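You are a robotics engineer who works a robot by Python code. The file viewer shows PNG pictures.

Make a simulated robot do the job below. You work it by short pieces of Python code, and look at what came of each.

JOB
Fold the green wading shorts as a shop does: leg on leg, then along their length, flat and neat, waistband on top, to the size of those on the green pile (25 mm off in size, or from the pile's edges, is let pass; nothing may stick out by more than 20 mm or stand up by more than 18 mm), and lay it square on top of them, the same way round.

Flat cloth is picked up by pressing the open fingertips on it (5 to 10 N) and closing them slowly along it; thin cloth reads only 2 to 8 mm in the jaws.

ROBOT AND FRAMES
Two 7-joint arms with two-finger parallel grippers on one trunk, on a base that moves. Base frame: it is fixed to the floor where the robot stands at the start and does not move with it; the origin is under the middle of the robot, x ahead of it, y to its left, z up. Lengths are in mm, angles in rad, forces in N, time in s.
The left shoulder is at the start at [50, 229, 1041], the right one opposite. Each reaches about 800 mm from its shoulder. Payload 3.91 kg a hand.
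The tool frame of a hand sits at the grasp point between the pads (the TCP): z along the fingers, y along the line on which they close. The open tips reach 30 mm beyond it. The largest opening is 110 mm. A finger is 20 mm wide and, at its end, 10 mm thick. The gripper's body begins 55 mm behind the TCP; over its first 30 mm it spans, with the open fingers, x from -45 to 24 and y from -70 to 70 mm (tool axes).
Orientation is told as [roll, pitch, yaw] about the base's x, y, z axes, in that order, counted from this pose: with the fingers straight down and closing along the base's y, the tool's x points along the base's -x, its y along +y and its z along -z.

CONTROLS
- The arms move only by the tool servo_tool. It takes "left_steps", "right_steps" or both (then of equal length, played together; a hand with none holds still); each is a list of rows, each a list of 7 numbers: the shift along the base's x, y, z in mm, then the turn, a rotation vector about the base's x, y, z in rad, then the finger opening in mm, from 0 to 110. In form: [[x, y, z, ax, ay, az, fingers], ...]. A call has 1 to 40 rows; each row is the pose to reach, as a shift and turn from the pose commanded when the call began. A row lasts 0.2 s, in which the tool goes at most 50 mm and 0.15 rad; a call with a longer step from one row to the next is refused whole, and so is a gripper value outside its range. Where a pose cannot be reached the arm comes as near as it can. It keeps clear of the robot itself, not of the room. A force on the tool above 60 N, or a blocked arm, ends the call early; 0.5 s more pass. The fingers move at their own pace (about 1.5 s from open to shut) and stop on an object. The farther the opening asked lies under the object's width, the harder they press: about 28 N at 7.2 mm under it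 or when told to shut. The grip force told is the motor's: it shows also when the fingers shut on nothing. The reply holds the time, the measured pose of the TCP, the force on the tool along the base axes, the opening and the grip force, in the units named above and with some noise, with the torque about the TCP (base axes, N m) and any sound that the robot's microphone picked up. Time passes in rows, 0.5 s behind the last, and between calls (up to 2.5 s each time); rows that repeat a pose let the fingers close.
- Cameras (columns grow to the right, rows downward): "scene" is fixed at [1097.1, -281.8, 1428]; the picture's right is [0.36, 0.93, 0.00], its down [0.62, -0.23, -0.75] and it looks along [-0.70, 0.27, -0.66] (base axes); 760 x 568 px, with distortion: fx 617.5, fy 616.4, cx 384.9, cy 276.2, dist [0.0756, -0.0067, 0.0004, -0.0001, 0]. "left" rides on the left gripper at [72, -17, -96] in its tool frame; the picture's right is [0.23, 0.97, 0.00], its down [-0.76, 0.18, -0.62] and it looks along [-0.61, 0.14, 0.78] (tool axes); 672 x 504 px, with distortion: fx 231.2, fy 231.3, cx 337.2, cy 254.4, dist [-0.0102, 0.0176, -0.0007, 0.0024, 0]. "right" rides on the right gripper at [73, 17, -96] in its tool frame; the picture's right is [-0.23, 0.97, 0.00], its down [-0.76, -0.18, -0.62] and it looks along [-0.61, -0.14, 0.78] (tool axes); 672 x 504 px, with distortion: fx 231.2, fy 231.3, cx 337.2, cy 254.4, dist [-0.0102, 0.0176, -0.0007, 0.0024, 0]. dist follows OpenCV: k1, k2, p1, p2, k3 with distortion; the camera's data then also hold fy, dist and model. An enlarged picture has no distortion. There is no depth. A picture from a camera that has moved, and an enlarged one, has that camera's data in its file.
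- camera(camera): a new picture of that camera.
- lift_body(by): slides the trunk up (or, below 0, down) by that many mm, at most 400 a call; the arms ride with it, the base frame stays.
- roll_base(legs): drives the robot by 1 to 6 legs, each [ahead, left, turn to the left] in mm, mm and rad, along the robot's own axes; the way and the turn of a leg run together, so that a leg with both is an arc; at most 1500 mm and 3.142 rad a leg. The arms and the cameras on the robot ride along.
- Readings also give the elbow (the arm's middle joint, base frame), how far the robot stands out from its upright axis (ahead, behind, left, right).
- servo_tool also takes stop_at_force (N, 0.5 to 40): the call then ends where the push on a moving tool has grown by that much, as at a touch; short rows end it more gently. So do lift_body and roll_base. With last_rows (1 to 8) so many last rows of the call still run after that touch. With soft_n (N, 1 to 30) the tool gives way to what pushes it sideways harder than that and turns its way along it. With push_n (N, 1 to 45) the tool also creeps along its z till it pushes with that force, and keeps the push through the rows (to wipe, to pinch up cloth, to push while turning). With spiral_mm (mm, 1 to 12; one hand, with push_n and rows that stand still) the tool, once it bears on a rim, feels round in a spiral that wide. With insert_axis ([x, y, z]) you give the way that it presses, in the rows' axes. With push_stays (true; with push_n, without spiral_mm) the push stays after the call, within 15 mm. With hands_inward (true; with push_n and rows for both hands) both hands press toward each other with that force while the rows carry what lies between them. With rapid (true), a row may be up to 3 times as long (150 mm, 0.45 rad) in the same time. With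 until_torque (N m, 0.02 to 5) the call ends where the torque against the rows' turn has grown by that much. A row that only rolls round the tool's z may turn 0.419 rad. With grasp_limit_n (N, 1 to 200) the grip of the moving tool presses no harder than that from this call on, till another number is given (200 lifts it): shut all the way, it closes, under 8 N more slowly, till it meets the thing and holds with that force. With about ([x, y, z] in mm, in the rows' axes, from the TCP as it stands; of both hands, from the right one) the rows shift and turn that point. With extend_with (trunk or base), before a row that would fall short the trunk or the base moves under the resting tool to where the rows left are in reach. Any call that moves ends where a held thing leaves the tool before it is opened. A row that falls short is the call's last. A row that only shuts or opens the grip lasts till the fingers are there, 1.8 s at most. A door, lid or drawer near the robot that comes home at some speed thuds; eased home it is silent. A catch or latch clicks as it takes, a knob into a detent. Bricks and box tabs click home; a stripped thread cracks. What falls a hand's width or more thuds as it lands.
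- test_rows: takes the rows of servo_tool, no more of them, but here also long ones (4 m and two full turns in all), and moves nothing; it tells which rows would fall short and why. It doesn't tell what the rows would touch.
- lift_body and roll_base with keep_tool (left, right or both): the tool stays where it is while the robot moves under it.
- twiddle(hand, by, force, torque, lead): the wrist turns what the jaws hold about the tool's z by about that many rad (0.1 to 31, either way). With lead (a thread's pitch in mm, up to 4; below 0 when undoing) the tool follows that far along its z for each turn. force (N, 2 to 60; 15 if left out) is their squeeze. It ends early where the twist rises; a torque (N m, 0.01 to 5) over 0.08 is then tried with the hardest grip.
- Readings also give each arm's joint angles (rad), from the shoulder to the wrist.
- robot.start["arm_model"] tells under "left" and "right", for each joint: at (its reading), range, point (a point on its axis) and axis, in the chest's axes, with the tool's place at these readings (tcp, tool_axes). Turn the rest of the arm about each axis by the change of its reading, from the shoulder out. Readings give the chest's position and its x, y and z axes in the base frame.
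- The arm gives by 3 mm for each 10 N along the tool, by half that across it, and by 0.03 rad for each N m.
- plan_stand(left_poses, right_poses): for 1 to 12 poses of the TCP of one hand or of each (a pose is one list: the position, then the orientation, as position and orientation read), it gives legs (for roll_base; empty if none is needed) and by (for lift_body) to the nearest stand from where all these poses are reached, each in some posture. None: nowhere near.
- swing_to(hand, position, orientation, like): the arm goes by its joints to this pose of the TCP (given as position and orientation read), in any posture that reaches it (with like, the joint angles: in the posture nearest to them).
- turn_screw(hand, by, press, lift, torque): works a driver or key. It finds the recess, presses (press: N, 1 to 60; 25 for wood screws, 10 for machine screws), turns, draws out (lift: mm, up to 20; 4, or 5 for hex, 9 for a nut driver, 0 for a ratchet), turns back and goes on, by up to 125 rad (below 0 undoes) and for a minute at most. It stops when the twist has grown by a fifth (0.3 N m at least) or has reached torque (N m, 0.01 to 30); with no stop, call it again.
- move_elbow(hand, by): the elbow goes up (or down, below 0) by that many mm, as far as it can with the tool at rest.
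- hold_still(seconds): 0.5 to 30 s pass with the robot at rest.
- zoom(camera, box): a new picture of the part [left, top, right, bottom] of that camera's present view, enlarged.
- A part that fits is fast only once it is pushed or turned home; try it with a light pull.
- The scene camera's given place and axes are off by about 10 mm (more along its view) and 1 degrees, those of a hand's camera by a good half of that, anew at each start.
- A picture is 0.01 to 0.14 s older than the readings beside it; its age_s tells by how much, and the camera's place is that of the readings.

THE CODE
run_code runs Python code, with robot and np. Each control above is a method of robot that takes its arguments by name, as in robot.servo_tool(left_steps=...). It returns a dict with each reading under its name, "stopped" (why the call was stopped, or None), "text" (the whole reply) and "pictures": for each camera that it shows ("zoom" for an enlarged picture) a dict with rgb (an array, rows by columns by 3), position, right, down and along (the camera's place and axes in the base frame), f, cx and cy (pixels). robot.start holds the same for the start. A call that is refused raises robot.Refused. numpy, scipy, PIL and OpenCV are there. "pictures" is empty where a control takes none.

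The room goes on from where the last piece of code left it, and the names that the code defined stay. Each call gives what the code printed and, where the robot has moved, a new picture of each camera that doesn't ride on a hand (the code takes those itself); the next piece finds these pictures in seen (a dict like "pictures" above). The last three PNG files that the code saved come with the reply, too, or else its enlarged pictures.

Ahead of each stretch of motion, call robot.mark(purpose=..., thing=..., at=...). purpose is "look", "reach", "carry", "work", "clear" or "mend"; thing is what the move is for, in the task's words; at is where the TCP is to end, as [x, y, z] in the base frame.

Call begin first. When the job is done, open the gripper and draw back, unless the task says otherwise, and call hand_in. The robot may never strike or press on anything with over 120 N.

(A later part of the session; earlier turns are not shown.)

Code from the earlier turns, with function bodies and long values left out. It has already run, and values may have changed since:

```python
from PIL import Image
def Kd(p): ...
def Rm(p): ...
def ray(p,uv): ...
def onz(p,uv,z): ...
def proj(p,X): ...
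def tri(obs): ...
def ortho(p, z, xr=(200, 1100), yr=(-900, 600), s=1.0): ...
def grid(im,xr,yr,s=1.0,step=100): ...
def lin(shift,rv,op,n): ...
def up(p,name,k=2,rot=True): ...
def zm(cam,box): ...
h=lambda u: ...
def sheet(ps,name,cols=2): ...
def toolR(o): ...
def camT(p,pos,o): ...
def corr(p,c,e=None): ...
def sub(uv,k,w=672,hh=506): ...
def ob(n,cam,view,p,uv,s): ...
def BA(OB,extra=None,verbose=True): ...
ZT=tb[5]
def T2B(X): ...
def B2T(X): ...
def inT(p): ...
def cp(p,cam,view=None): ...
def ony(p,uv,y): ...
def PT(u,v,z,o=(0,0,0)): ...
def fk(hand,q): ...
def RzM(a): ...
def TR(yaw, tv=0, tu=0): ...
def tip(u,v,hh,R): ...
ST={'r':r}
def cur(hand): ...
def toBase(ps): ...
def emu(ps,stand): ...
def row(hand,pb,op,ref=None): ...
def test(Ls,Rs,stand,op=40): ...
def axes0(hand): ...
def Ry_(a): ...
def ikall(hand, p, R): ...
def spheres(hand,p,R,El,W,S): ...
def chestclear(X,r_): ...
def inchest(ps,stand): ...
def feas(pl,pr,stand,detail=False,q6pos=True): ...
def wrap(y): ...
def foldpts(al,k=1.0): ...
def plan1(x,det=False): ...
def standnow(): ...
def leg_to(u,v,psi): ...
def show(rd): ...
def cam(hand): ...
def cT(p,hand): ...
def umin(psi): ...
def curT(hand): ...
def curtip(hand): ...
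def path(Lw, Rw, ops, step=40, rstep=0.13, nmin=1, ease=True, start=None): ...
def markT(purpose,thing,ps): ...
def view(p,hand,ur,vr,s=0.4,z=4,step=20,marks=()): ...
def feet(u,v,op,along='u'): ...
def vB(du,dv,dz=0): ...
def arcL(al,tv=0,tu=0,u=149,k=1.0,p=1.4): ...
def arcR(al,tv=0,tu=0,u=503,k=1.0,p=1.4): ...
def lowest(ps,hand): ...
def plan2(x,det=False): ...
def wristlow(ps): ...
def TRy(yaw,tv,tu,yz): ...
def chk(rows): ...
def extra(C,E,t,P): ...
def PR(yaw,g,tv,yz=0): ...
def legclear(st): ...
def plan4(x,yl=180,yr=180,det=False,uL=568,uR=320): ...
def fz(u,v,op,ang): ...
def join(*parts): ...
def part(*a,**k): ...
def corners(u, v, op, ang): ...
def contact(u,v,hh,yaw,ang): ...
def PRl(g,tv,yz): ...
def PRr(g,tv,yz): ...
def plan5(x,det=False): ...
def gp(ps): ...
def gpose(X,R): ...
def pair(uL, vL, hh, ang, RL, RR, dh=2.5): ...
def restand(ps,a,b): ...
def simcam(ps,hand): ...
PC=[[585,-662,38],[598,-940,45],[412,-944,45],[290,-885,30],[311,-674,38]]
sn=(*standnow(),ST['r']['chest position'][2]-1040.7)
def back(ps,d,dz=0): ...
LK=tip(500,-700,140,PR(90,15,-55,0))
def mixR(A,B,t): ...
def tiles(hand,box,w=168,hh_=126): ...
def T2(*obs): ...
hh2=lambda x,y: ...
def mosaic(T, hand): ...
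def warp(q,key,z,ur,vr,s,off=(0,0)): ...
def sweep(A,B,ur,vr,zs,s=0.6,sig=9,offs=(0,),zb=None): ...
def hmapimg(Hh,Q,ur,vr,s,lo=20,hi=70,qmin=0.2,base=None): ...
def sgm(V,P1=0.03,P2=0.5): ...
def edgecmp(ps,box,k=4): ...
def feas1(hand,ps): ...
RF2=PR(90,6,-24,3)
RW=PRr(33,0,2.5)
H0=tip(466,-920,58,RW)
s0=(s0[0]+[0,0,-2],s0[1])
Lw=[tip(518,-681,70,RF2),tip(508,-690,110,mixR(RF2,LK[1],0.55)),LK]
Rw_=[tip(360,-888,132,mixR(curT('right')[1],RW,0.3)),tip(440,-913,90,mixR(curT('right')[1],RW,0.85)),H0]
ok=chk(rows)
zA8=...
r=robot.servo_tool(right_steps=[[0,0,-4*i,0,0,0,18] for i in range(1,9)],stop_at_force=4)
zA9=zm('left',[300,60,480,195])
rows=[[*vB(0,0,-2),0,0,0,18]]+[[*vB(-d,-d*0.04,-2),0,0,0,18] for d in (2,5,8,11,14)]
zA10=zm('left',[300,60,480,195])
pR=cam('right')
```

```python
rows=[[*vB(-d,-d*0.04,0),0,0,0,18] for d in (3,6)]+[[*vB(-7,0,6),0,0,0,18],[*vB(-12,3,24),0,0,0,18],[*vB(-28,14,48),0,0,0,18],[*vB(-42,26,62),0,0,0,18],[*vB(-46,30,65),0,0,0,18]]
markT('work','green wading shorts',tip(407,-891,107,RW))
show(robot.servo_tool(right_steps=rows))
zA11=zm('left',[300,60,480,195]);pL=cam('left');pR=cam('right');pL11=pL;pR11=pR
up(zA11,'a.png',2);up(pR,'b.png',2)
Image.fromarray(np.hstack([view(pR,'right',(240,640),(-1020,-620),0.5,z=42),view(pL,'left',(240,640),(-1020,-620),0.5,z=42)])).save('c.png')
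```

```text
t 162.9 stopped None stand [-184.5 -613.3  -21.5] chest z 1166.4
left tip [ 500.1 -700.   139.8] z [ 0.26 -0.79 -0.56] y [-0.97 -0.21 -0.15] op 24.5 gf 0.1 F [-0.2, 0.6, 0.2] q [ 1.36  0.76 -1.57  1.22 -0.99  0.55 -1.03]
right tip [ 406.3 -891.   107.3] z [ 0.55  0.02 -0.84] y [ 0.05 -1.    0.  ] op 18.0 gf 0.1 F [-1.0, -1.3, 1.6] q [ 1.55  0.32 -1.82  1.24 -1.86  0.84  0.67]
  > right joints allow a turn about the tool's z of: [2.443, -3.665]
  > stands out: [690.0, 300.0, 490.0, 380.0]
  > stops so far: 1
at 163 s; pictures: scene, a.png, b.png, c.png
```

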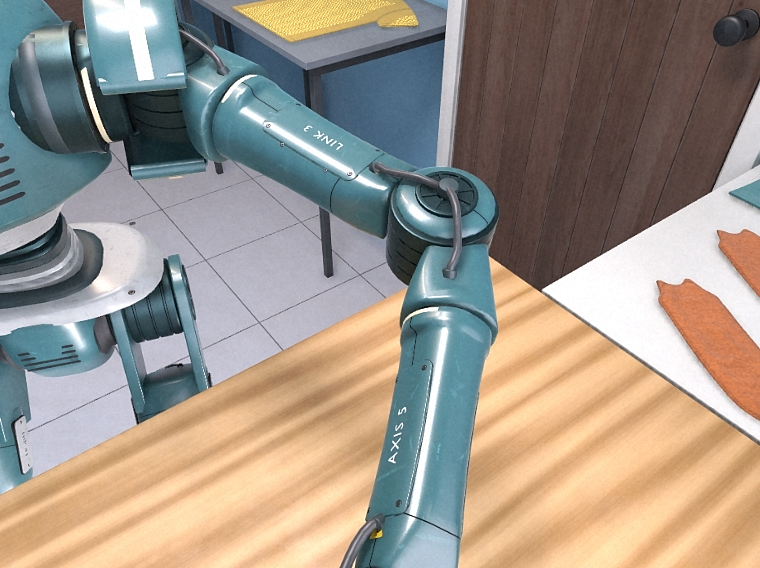

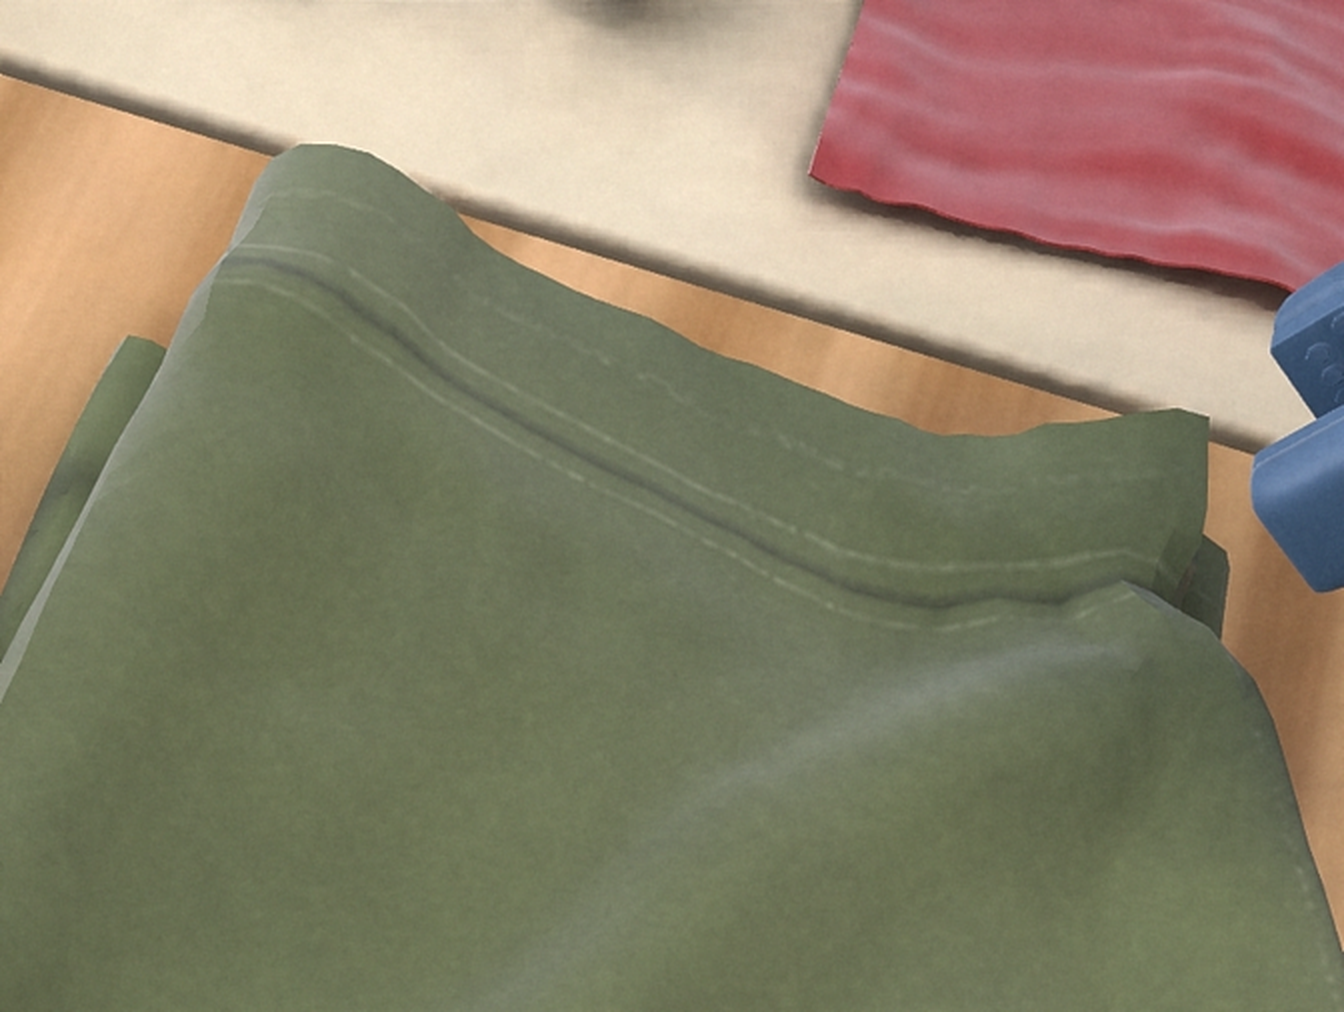

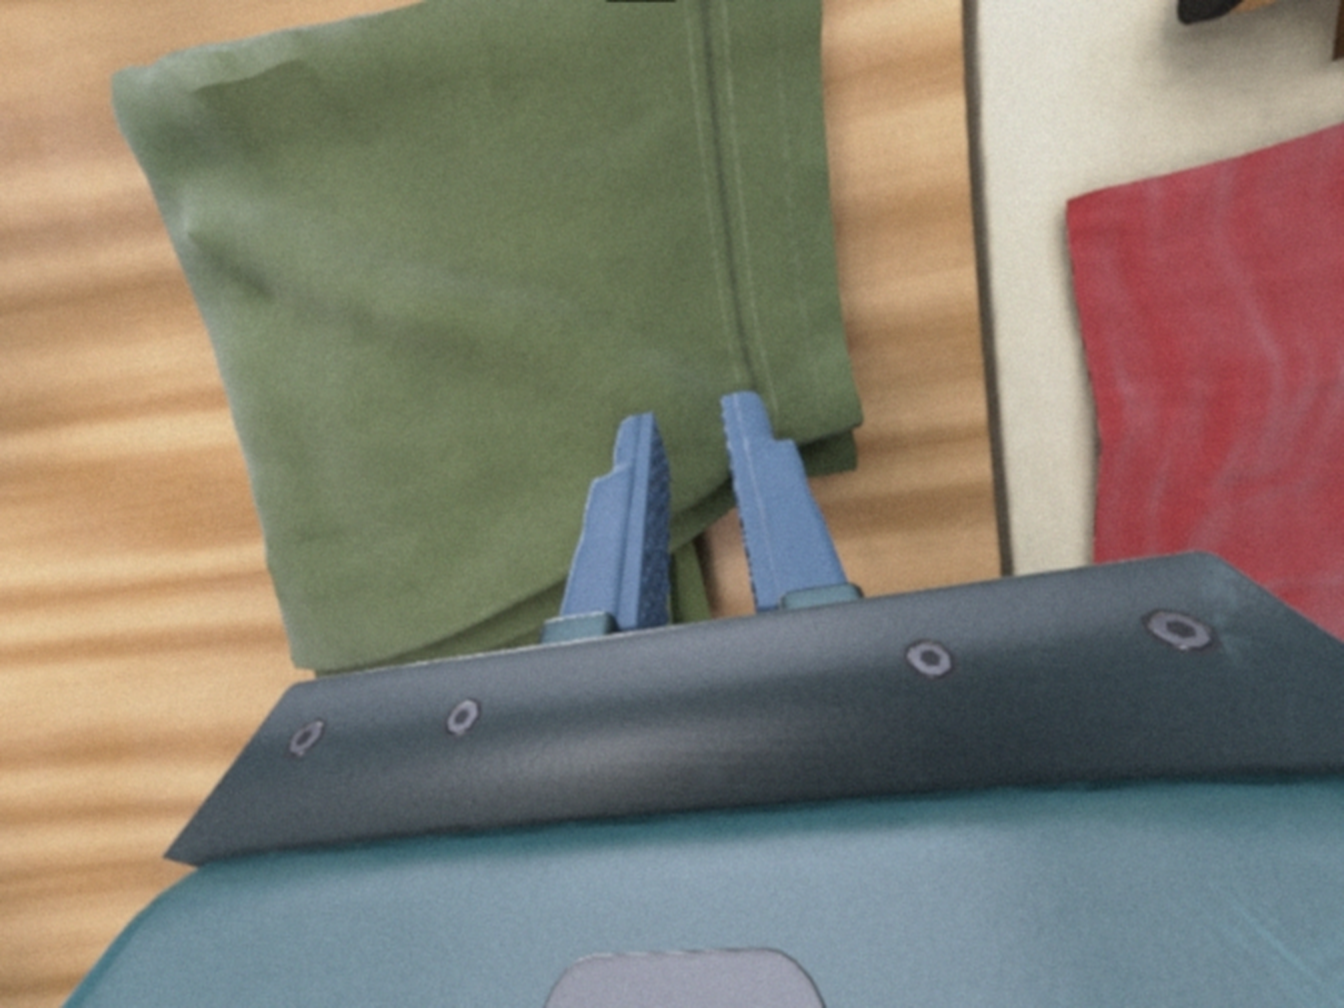

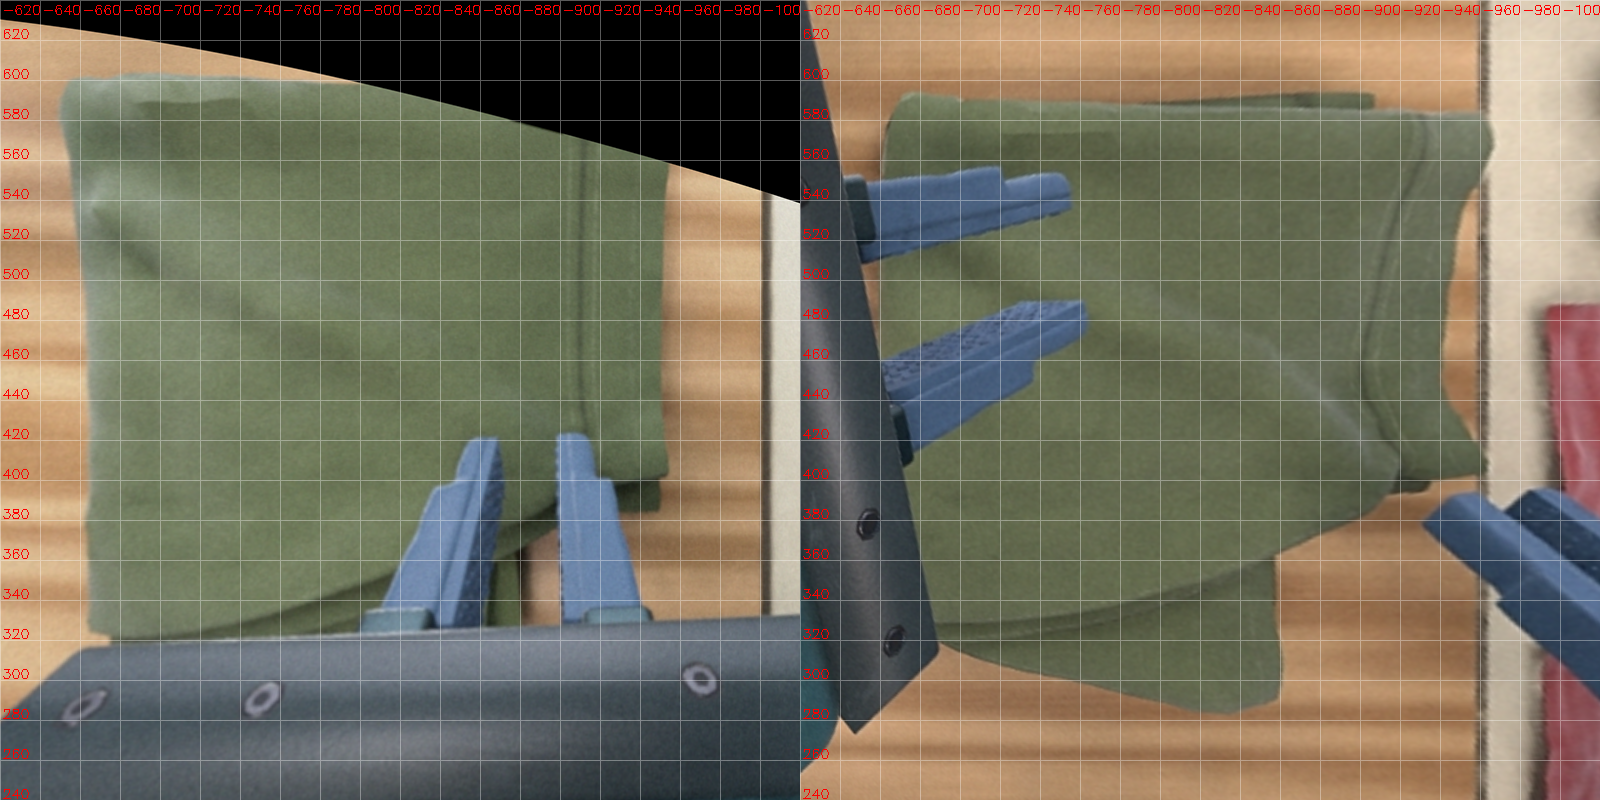

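```python
zl=cT(zA11,'left')
print('pile far waist corner',(onz(zl,[hh2(128,336)],ZT+27)-[0,0,ZT]).round(1))
print('top corner',T2((zA11,'left',hh2(1208,417)),(pR11,'right',hh2(862,422))),'lower',T2((zA11,'left',hh2(1229,562)),(pR11,'right',hh2(856,468))))
def onv(p,uv,v):
    r_=ray(p,uv);o=np.array(p['position']);return o+r_*((v-o[1])/r_[:,1])[:,None]-[0,0,ZT]
print(onv(zl,[hh2(*x) for x in[(228,250),(255,185),(300,146),(370,153),(440,200),(500,255),(650,315),(800,385),(960,435),(1100,417),(1175,409)]],-950).round(1))
Rs=[tip(588,-963,16,PRr(25,0,2.5)),tip(590,-700,42,PRr(22,0,2.5)),tip(585,-800,42,PRr(20,0,2.5)),tip(585,-915,42,PRr(20,0,2.5)),tip(420,-925,42,PRr(5,0,2.5)),curT('right')]
for s in [(-184,-650,20,125),(-184,-670,20,125),(-174,-680,15,125),(-192,-640,25,125)]:
    for lp in [tip(420,-620,150,PR(90,25,-55,0)),tip(430,-610,150,PR(90,30,-55,10)),tip(450,-610,140,PR(90,35,-50,10))]:
        print(s,round(legclear(s)),[round(feas(lp,r_,s)) for r_ in Rs],round(feas(lp,curT('right'),sn)),simcam(lp,'left')[0].round(),simcam(lp,'left')[1](PC).round().tolist())
```

```text
pile far waist corner [[ 599.4 -922.8   27. ]]
top corner (array([ 404.5, -952.1,   49.7]), [1.5, 1.5]) lower (array([ 385.2, -954.6,   22.5]), [1.5, 1.5])
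[[ 589.  -950.    27.9]
 [ 583.9 -950.    42. ]
 [ 575.5 -950.    51.4]
 [ 562.3 -950.    53.9]
 [ 548.4 -950.    49.3]
 [ 535.8 -950.    42.7]
 [ 506.  -950.    40. ]
 [ 475.5 -950.    35.5]
 [ 444.4 -950.    35.2]
 [ 423.2 -950.    46.2]
 [ 412.3 -950.    51.4]]
(-184, -650, 20, 125) 199 [22, 12, 27, 24, 56, 56] 93 [ 382. -562.  279.] [[243.0, 186.0], [336.0, 49.0], [451.0, 79.0], [522.0, 144.0], [457.0, 273.0]]
(-184, -650, 20, 125) 199 [22, 12, 27, 24, 72, 72] 91 [ 373. -564.  276.] [[285.0, 172.0], [404.0, 53.0], [522.0, 97.0], [591.0, 179.0], [481.0, 302.0]]
(-184, -650, 20, 125) 199 [22, 12, 27, 24, 63, 63] 59 [ 386. -580.  268.] [[308.0, 168.0], [445.0, 26.0], [591.0, 72.0], [680.0, 173.0], [523.0, 320.0]]
(-184, -670, 20, 125) 180 [26, 7, 25, 26, 57, 57] 93 [ 382. -562.  279.] [[243.0, 186.0], [336.0, 49.0], [451.0, 79.0], [522.0, 144.0], [457.0, 273.0]]
(-184, -670, 20, 125) 180 [26, 7, 25, 26, 78, 78] 91 [ 373. -564.  276.] [[285.0, 172.0], [404.0, 53.0], [522.0, 97.0], [591.0, 179.0], [481.0, 302.0]]
(-184, -670, 20, 125) 180 [26, 7, 25, 26, 69, 69] 59 [ 386. -580.  268.] [[308.0, 168.0], [445.0, 26.0], [591.0, 72.0], [680.0, 173.0], [523.0, 320.0]]
(-174, -680, 15, 125) 158 [22, -16, 15, 20, 87, 87] 93 [ 382. -562.  279.] [[243.0, 186.0], [336.0, 49.0], [451.0, 79.0], [522.0, 144.0], [457.0, 273.0]]
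(-174, -680, 15, 125) 158 [22, -16, 15, 20, 99, 99] 91 [ 373. -564.  276.] [[285.0, 172.0], [404.0, 53.0], [522.0, 97.0], [591.0, 179.0], [481.0, 302.0]]
(-174, -680, 15, 125) 158 [22, -16, 15, 20, 92, 92] 59 [ 386. -580.  268.] [[308.0, 168.0], [445.0, 26.0], [591.0, 72.0], [680.0, 173.0], [523.0, 320.0]]
(-192, -640, 25, 125) 218 [26, 25, 28, 28, 28, 28] 93 [ 382. -562.  279.] [[243.0, 186.0], [336.0, 49.0], [451.0, 79.0], [522.0, 144.0], [457.0, 273.0]]
(-192, -640, 25, 125) 218 [26, 25, 36, 30, 48, 48] 91 [ 373. -564.  276.] [[285.0, 172.0], [404.0, 53.0], [522.0, 97.0], [591.0, 179.0], [481.0, 302.0]]
(-192, -640, 25, 125) 218 [26, 25, 36, 30, 38, 38] 59 [ 386. -580.  268.] [[308.0, 168.0], [445.0, 26.0], [591.0, 72.0], [680.0, 173.0], [523.0, 320.0]]
at 163 s; pictures: none, as the robot has not moved
```

```python
LO=tip(430,-610,150,PR(90,30,-55,10))
rows=path([LO],None,{'left':24},step=35)
t=robot.test_rows(**rows)['text'];print(t)
print([round(feas(LO,curT('right'),(-184-8*k,-613-27*k,-21.5+46.5*k,125))) for k in np.linspace(0,1,6)])
if t.startswith('every'):
    markT('clear','green wading shorts',LO)
    show(robot.servo_tool(**rows))
    lg=leg_to(-196,-640,25);print(lg)
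    markT('reach','green wading shorts',curT('right'))
    show(robot.roll_base(legs=[lg],keep_tool='both'))
    pL=cam('left');pR=cam('right');pL12=pL;pR12=pR
    up(pL,'a.png',2);up(pR,'b.png',2)
```

```text
every row is in reach
[91, 100, 119, 108, 80, 48]
t 164.7 stopped None stand [-184.5 -613.3  -21.5] chest z 1167.1
left tip [ 430.1 -609.8  150.1] z [ 0.61 -0.61 -0.5 ] y [-0.78 -0.55 -0.29] op 24.5 gf 0.0 F [0.1, 0.5, 0.2] q [ 1.28  1.16 -1.6   1.96 -2.64  0.48  0.67]
right tip [ 406.4 -891.   107. ] z [ 0.55  0.02 -0.84] y [ 0.05 -1.    0.  ] op 18.0 gf 0.0 F [-0.9, -1.6, 1.5] q [ 1.55  0.32 -1.82  1.24 -1.86  0.84  0.67]
  > left joints allow a turn about the tool's z of: [4.014, -4.014]
  > stands out: [670.0, 300.0, 570.0, 380.0]
  > stops so far: 1
[-12.60978894997756, -27.05630883156247, 0.8110726694072058]
t 172.0 stopped None stand [-199.9 -637.4   25.2] chest z 1165.5
left tip [ 430.1 -604.8  150.1] z [ 0.62 -0.61 -0.5 ] y [-0.78 -0.56 -0.29] op 24.5 gf 0.1 F [-0.4, 0.2, 0.3] q [ 1.8  -0.32 -2.58  0.96 -1.98 -0.35  0.83]
right tip [ 408.2 -886.8  107.3] z [ 0.54  0.03 -0.84] y [ 0.05 -1.    0.  ] op 18.0 gf 0.0 F [-0.7, -1.3, 0.4] q [ 1.64  1.6  -1.91  2.02 -2.19  0.97  1.03]
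  > stands out: [610.0, 300.0, 300.0, 600.0]
  > stops so far: 1
at 172 s; pictures: scene, a.png, b.png
```

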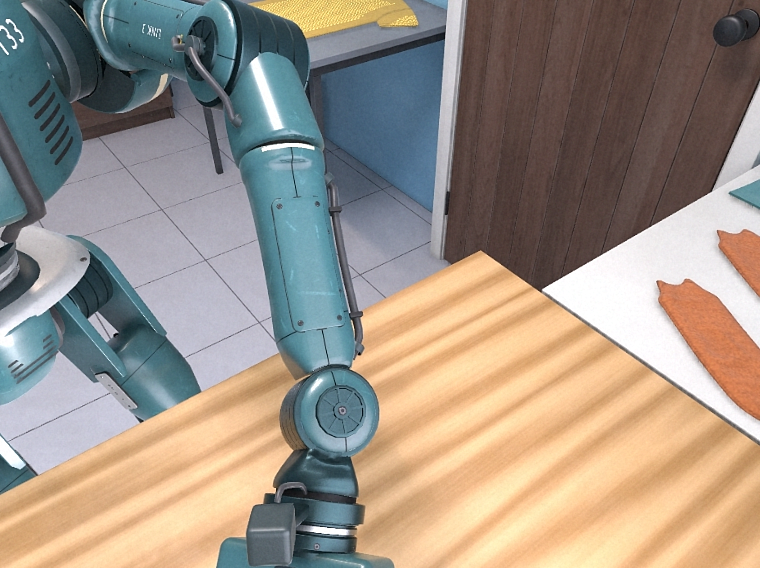

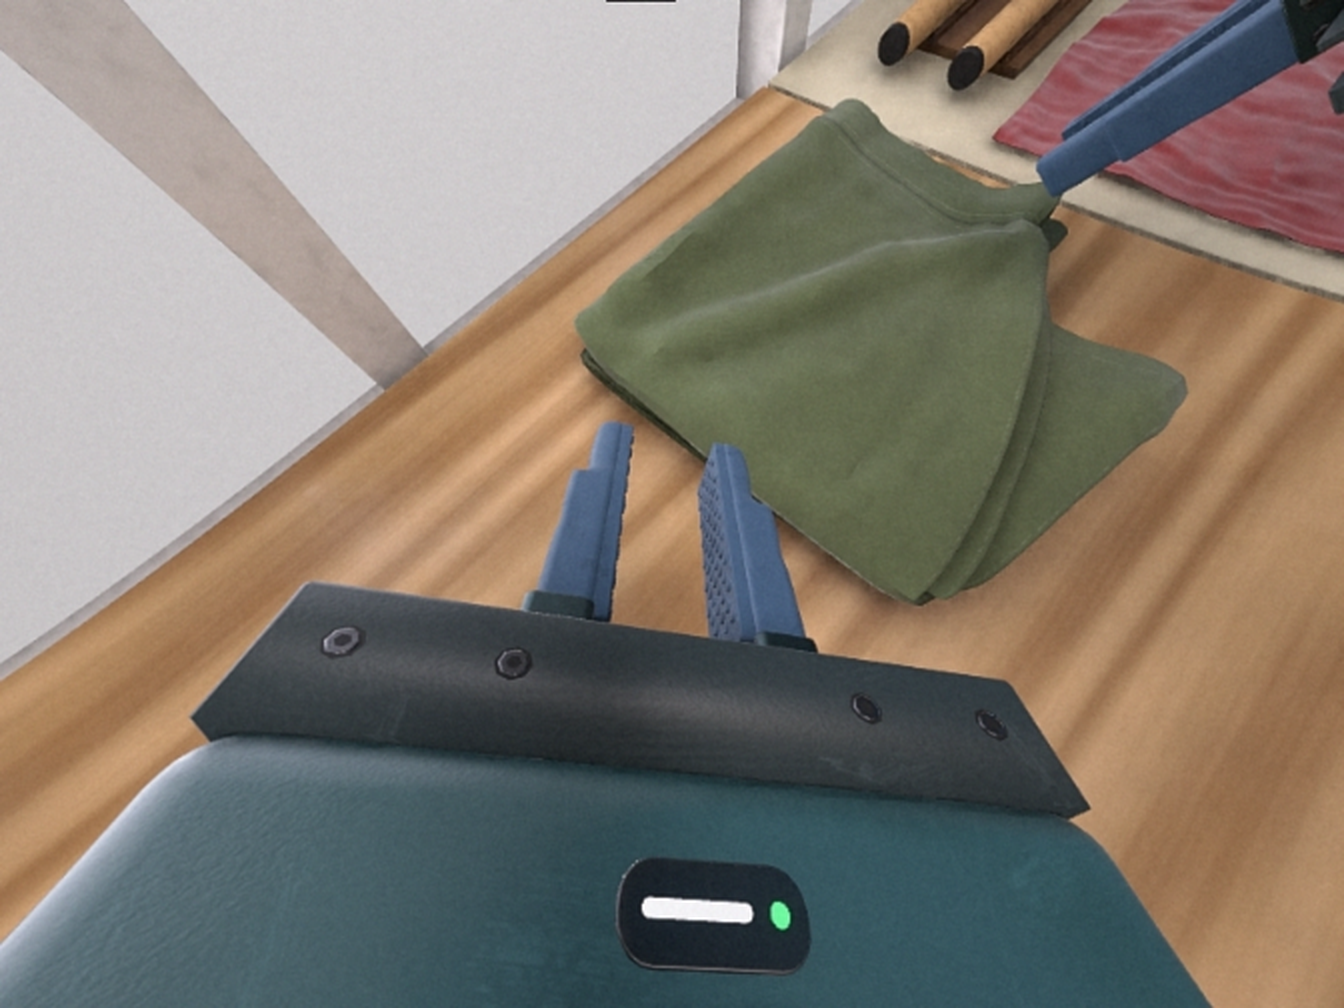

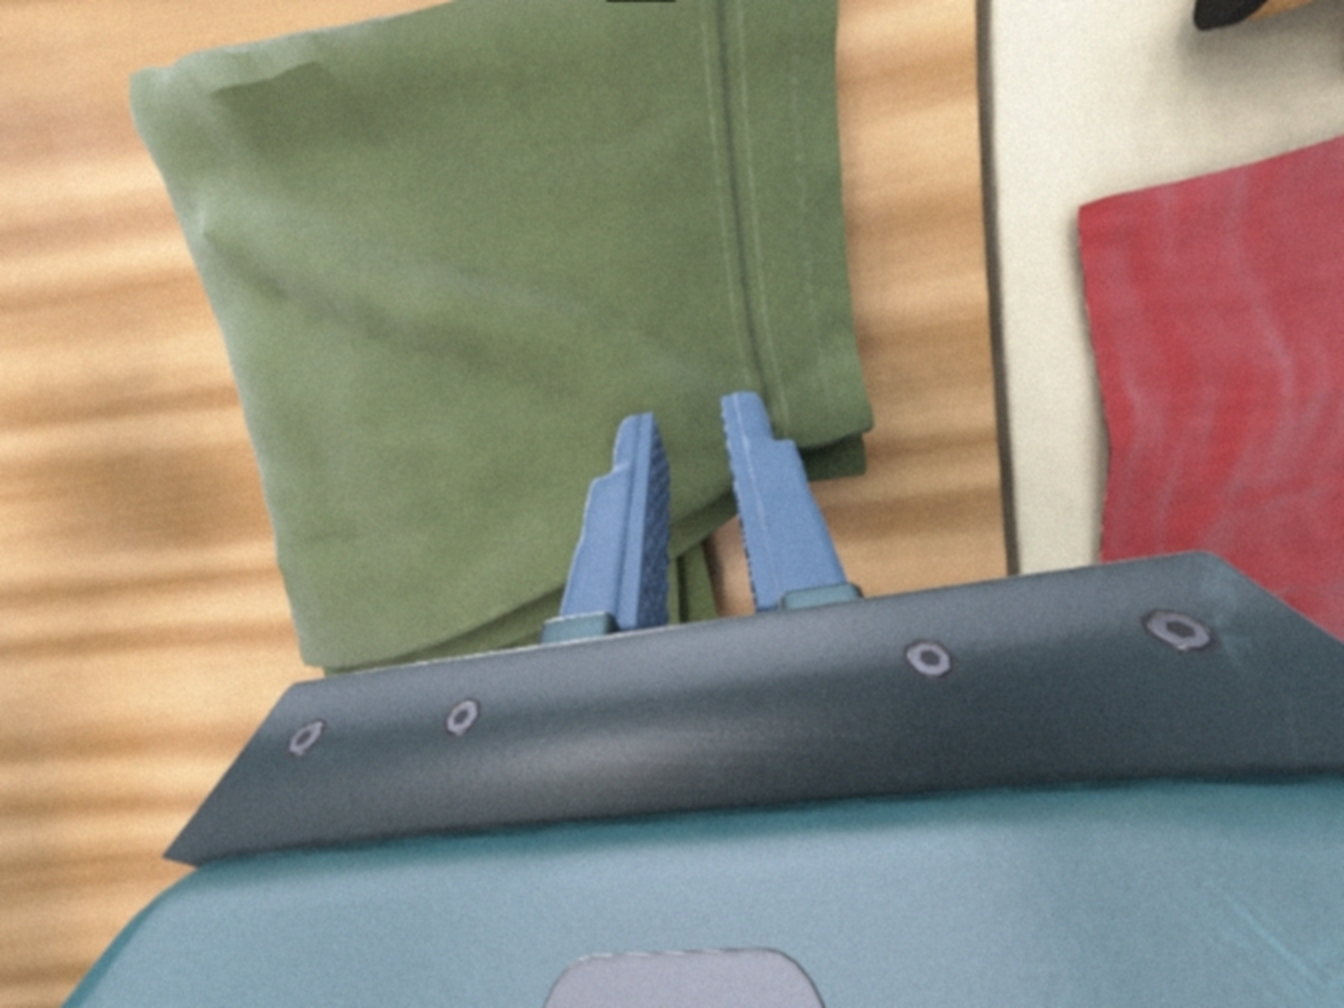

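```python
def heights(A,B,ur=(260,620),vr=(-980,-640),zs=np.arange(20,75,0.7),offs=np.arange(-7,7.1,1.0),name='a.png'):
    S=sweep(A,B,ur,vr,zs,offs=offs,sig=9)
    m=S.max(0);bo=offs[m.argmax(0)];q=m.max(0)
    sc=[float((m[i]>0.33).sum()) for i in range(len(offs))];print(dict(zip(offs.tolist(),sc)))
    ii,jj=np.where(q>0.33);Af=np.c_[np.ones(len(ii)),ii-75,jj-70];cf=np.array([offs[int(np.argmax(sc))],0,0.])
    for it in range(15):
        w=1/(1+((Af@cf-bo[ii,jj])/0.7)**2);cf=np.linalg.lstsq(Af*w[:,None],bo[ii,jj]*w,rcond=None)[0]
    print(cf)
    I,J=np.indices(q.shape);of=cf[0]+cf[1]*(I-75)+cf[2]*(J-70)
    wo=np.exp(-((offs[:,None,None]-of)/0.7)**2)+1e-9;V=(S*wo).sum(1)/wo.sum(0)
    k,Q=sgm(V,0.04,1.5);Hh=zs[k]
    Image.fromarray(hmapimg(Hh,Q,ur,vr,2.4,qmin=0.14)).save(name);return Hh,Q
ML=mosaic(tiles('left',(270,35,610,315)),'left');MR=mosaic(tiles('right',(55,0,450,340)),'right')
H2,Q2=heights(ML,MR)
Image.fromarray(ML['rgb']).save('b.png')
```

```text
{-7.0: 712.0, -6.0: 781.0, -5.0: 934.0, -4.0: 1244.0, -3.0: 1686.0, -2.0: 3073.0, -1.0: 2985.0, 0.0: 1899.0, 1.0: 1561.0, 2.0: 1255.0, 3.0: 1021.0, 4.0: 946.0, 5.0: 854.0, 6.0: 827.0, 7.0: 1015.0}
[-1.4537 -0.0113  0.0075]
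at 172 s; pictures: a.png, b.png
```

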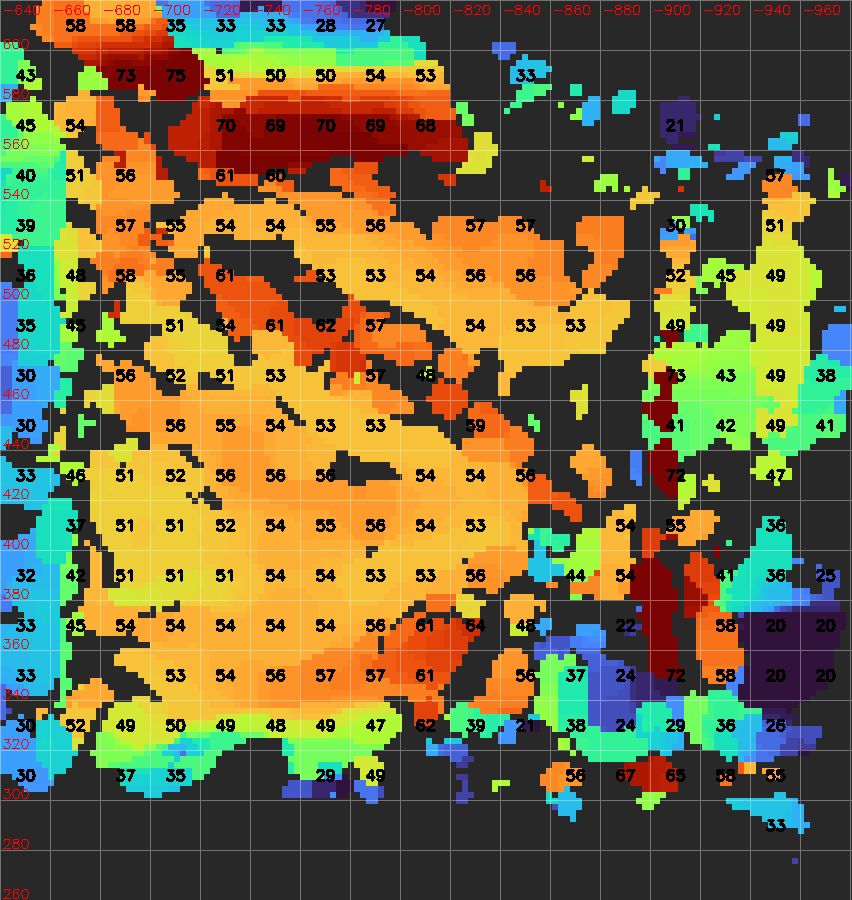

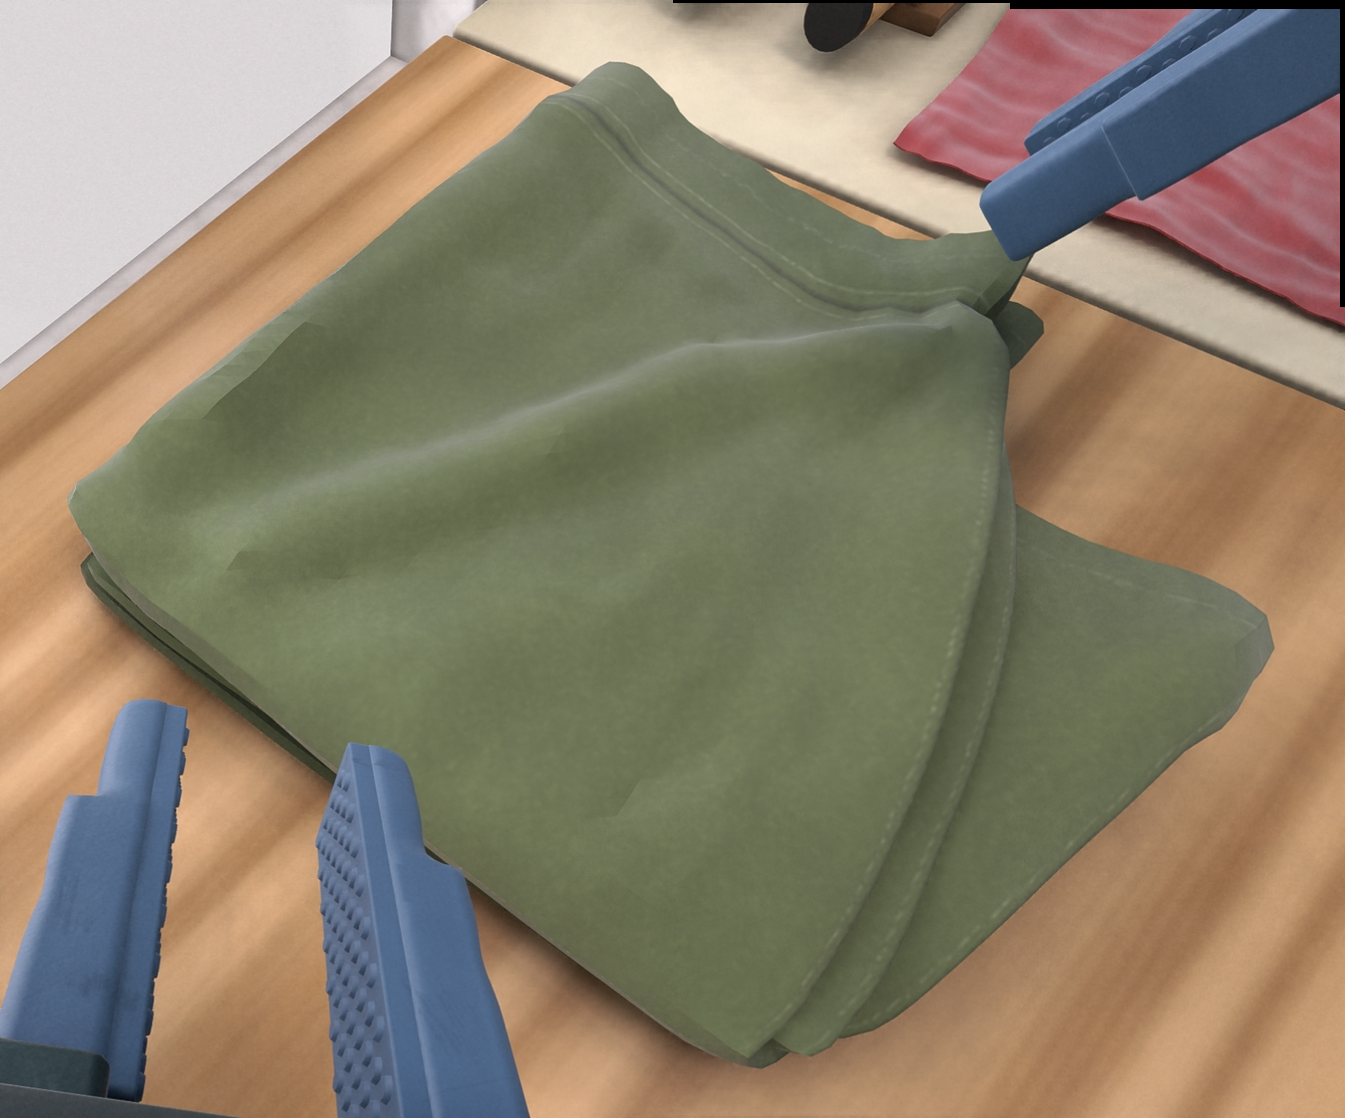

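```python
RN=PRr(26,9,2.5);sn=(*standnow(),ST['r']['chest position'][2]-1040.7)
N0=tip(583,-970,21,RN)
Rw_=[tip(500,-935,108,mixR(curT('right')[1],RN,0.5)),tip(570,-970,78,RN),tip(582,-971,45,RN),N0]
rows=path(None,Rw_,{'right':[18,6,0,0,0]},step=32)
print([round(feas(curT('left'),p,sn,q6pos=False)) for p in path.poses['right']],round(feas(curT('left'),tip(594,-947,21,RN),sn,q6pos=False)))
t=robot.test_rows(**rows)['text'];print(t)
if t.startswith('every'):
    markT('reach','green wading shorts',N0)
    show(robot.servo_tool(**rows,grasp_limit_n=10))
    pL=cam('left');pR=cam('right');pL13=pL;pR13=pR
    zN0=zm('left',[370,30,490,120]);zR0=zm('right',[220,110,420,260])
    up(pR,'a.png',2);sheet([zN0,zR0],'b.png')
    Image.fromarray(view(pR,'right',(500,660),(-1000,-840),0.2,z=36,step=10)).save('c.png')
```

```text
[45, 45, 45, 45, 45, 45, 32, 19, 15] 11
every row is in reach
t 174.4 stopped None stand [-199.9 -637.4   25.3] chest z 1165.5
left tip [ 430.1 -605.1  150.1] z [ 0.62 -0.61 -0.5 ] y [-0.78 -0.56 -0.29] op 24.5 gf 0.1 F [-0.4, 0.2, 0.3] q [ 1.8  -0.33 -2.58  0.96 -1.98 -0.35  0.83]
right tip [ 582.9 -970.2   21.1] z [ 0.43  0.16 -0.89] y [ 0.04 -0.99 -0.16] op 0.0 gf 21.7 F [0.0, -1.5, 0.6] q [ 1.27  1.03 -1.72  0.62 -1.09  0.77 -0.14]
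  > right joints allow a turn about the tool's z of: [3.316, -2.793]
  > stands out: [610.0, 300.0, 300.0, 700.0]
  > stops so far: 1
at 174 s; pictures: scene, a.png, b.png, c.png
```

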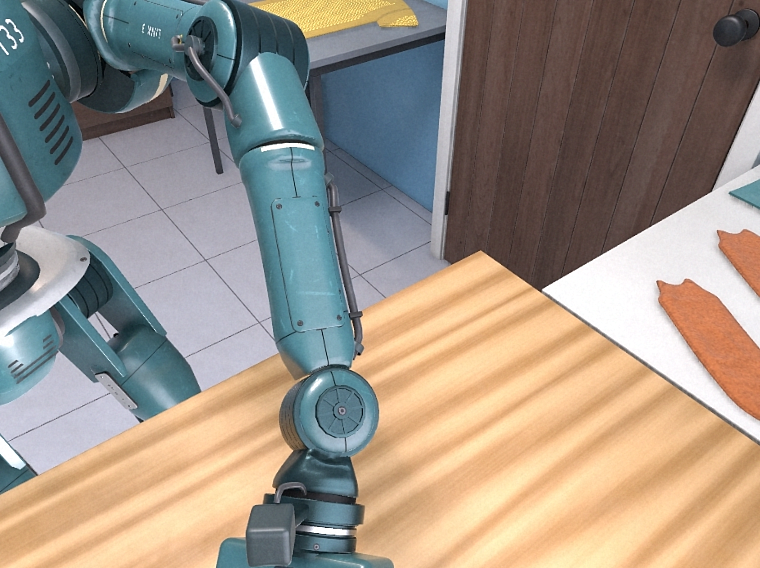

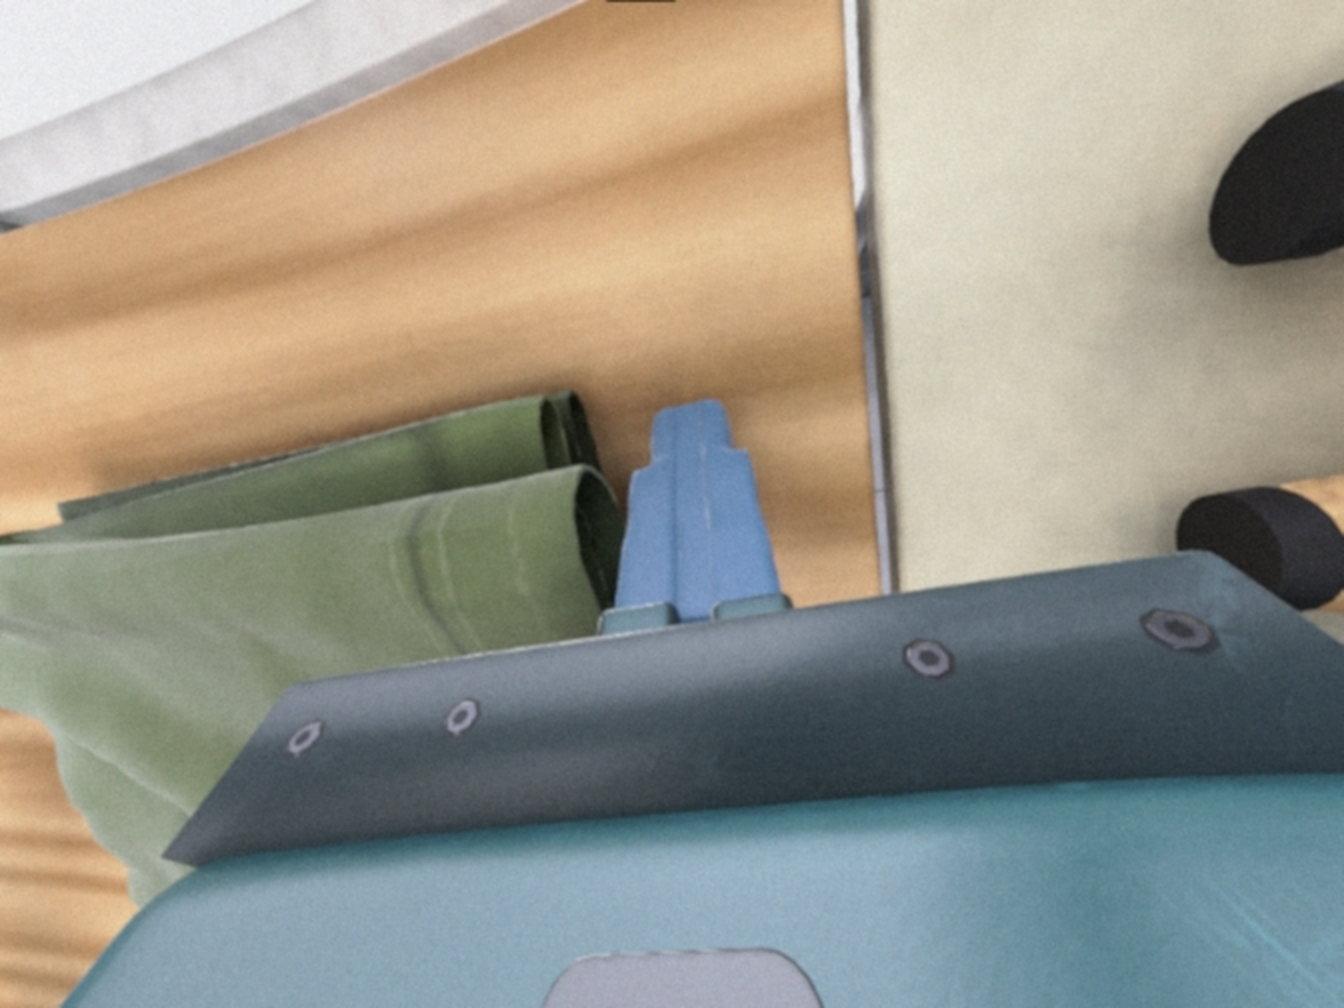

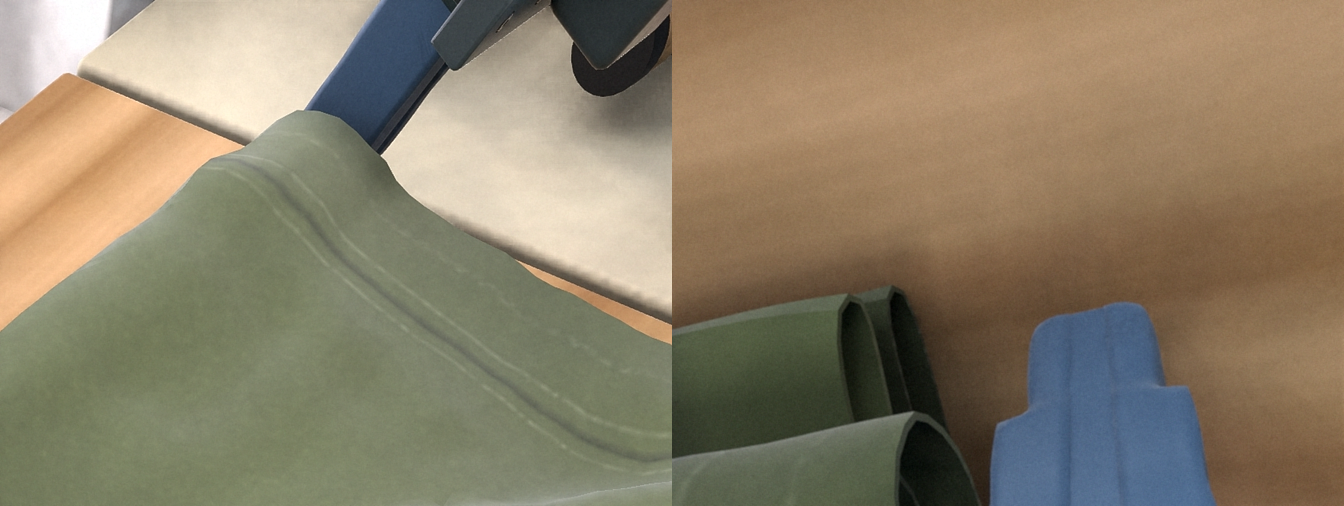

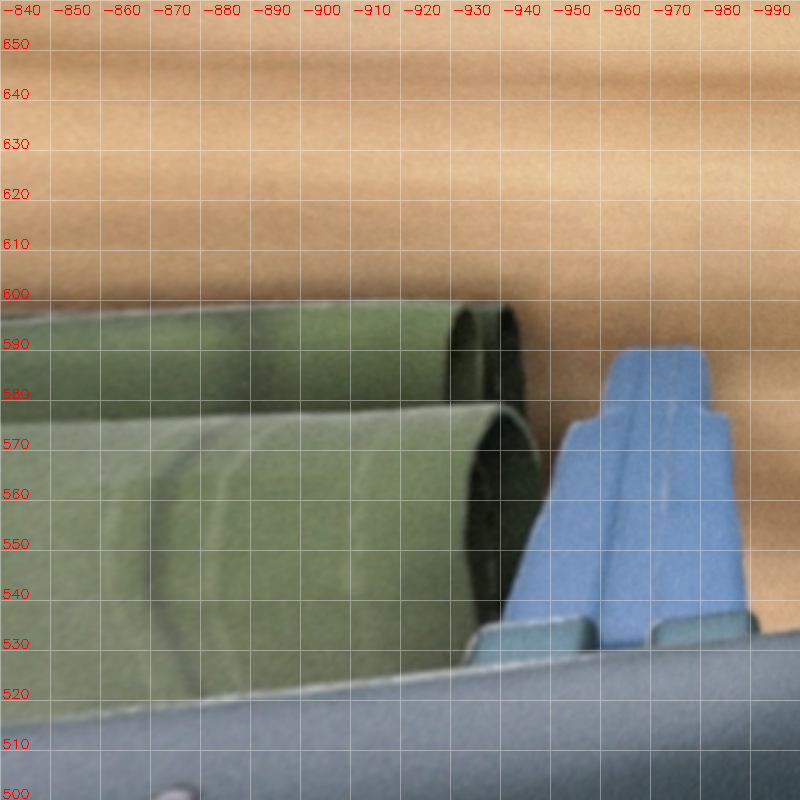

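```python
pts=[(0,7),(0,13),(1,17),(3.5,20),(6,23),(8.5,26),(10,27.5)]
markT('work','green wading shorts',tip(593,-942.5,21,RN))
show(robot.servo_tool(right_steps=[[*vB(a,b,0),0,0,0,0] for a,b in pts]))
pL=cam('left');pR=cam('right');pL14=pL;pR14=pR
zN1=zm('left',[370,30,490,120]);zR1=zm('right',[220,110,420,260])
up(pR,'a.png',2);sheet([zN0,zN1,zR0,zR1],'b.png')
Image.fromarray(np.hstack([view(pL13,'left',(260,620),(-1000,-640),0.5,z=48),view(pL,'left',(260,620),(-1000,-640),0.5,z=48)])).save('c.png')
```

```text
t 176.2 stopped None stand [-199.9 -637.4   25.3] chest z 1165.5
left tip [ 430.2 -605.1  150.1] z [ 0.62 -0.61 -0.5 ] y [-0.78 -0.56 -0.29] op 24.5 gf 0.0 F [-0.4, 0.1, 0.1] q [ 1.8  -0.32 -2.58  0.96 -1.98 -0.35  0.83]
right tip [ 592.6 -942.8   20.9] z [ 0.43  0.16 -0.89] y [ 0.04 -0.99 -0.16] op 0.0 gf 22.2 F [-0.4, -1.3, 0.9] q [ 1.29  0.97 -1.73  0.6  -1.12  0.77 -0.08]
  > right joints allow a turn about the tool's z of: [3.142, -2.967]
  > stands out: [610.0, 300.0, 300.0, 680.0]
  > stops so far: 1
at 176 s; pictures: scene, a.png, b.png, c.png
```

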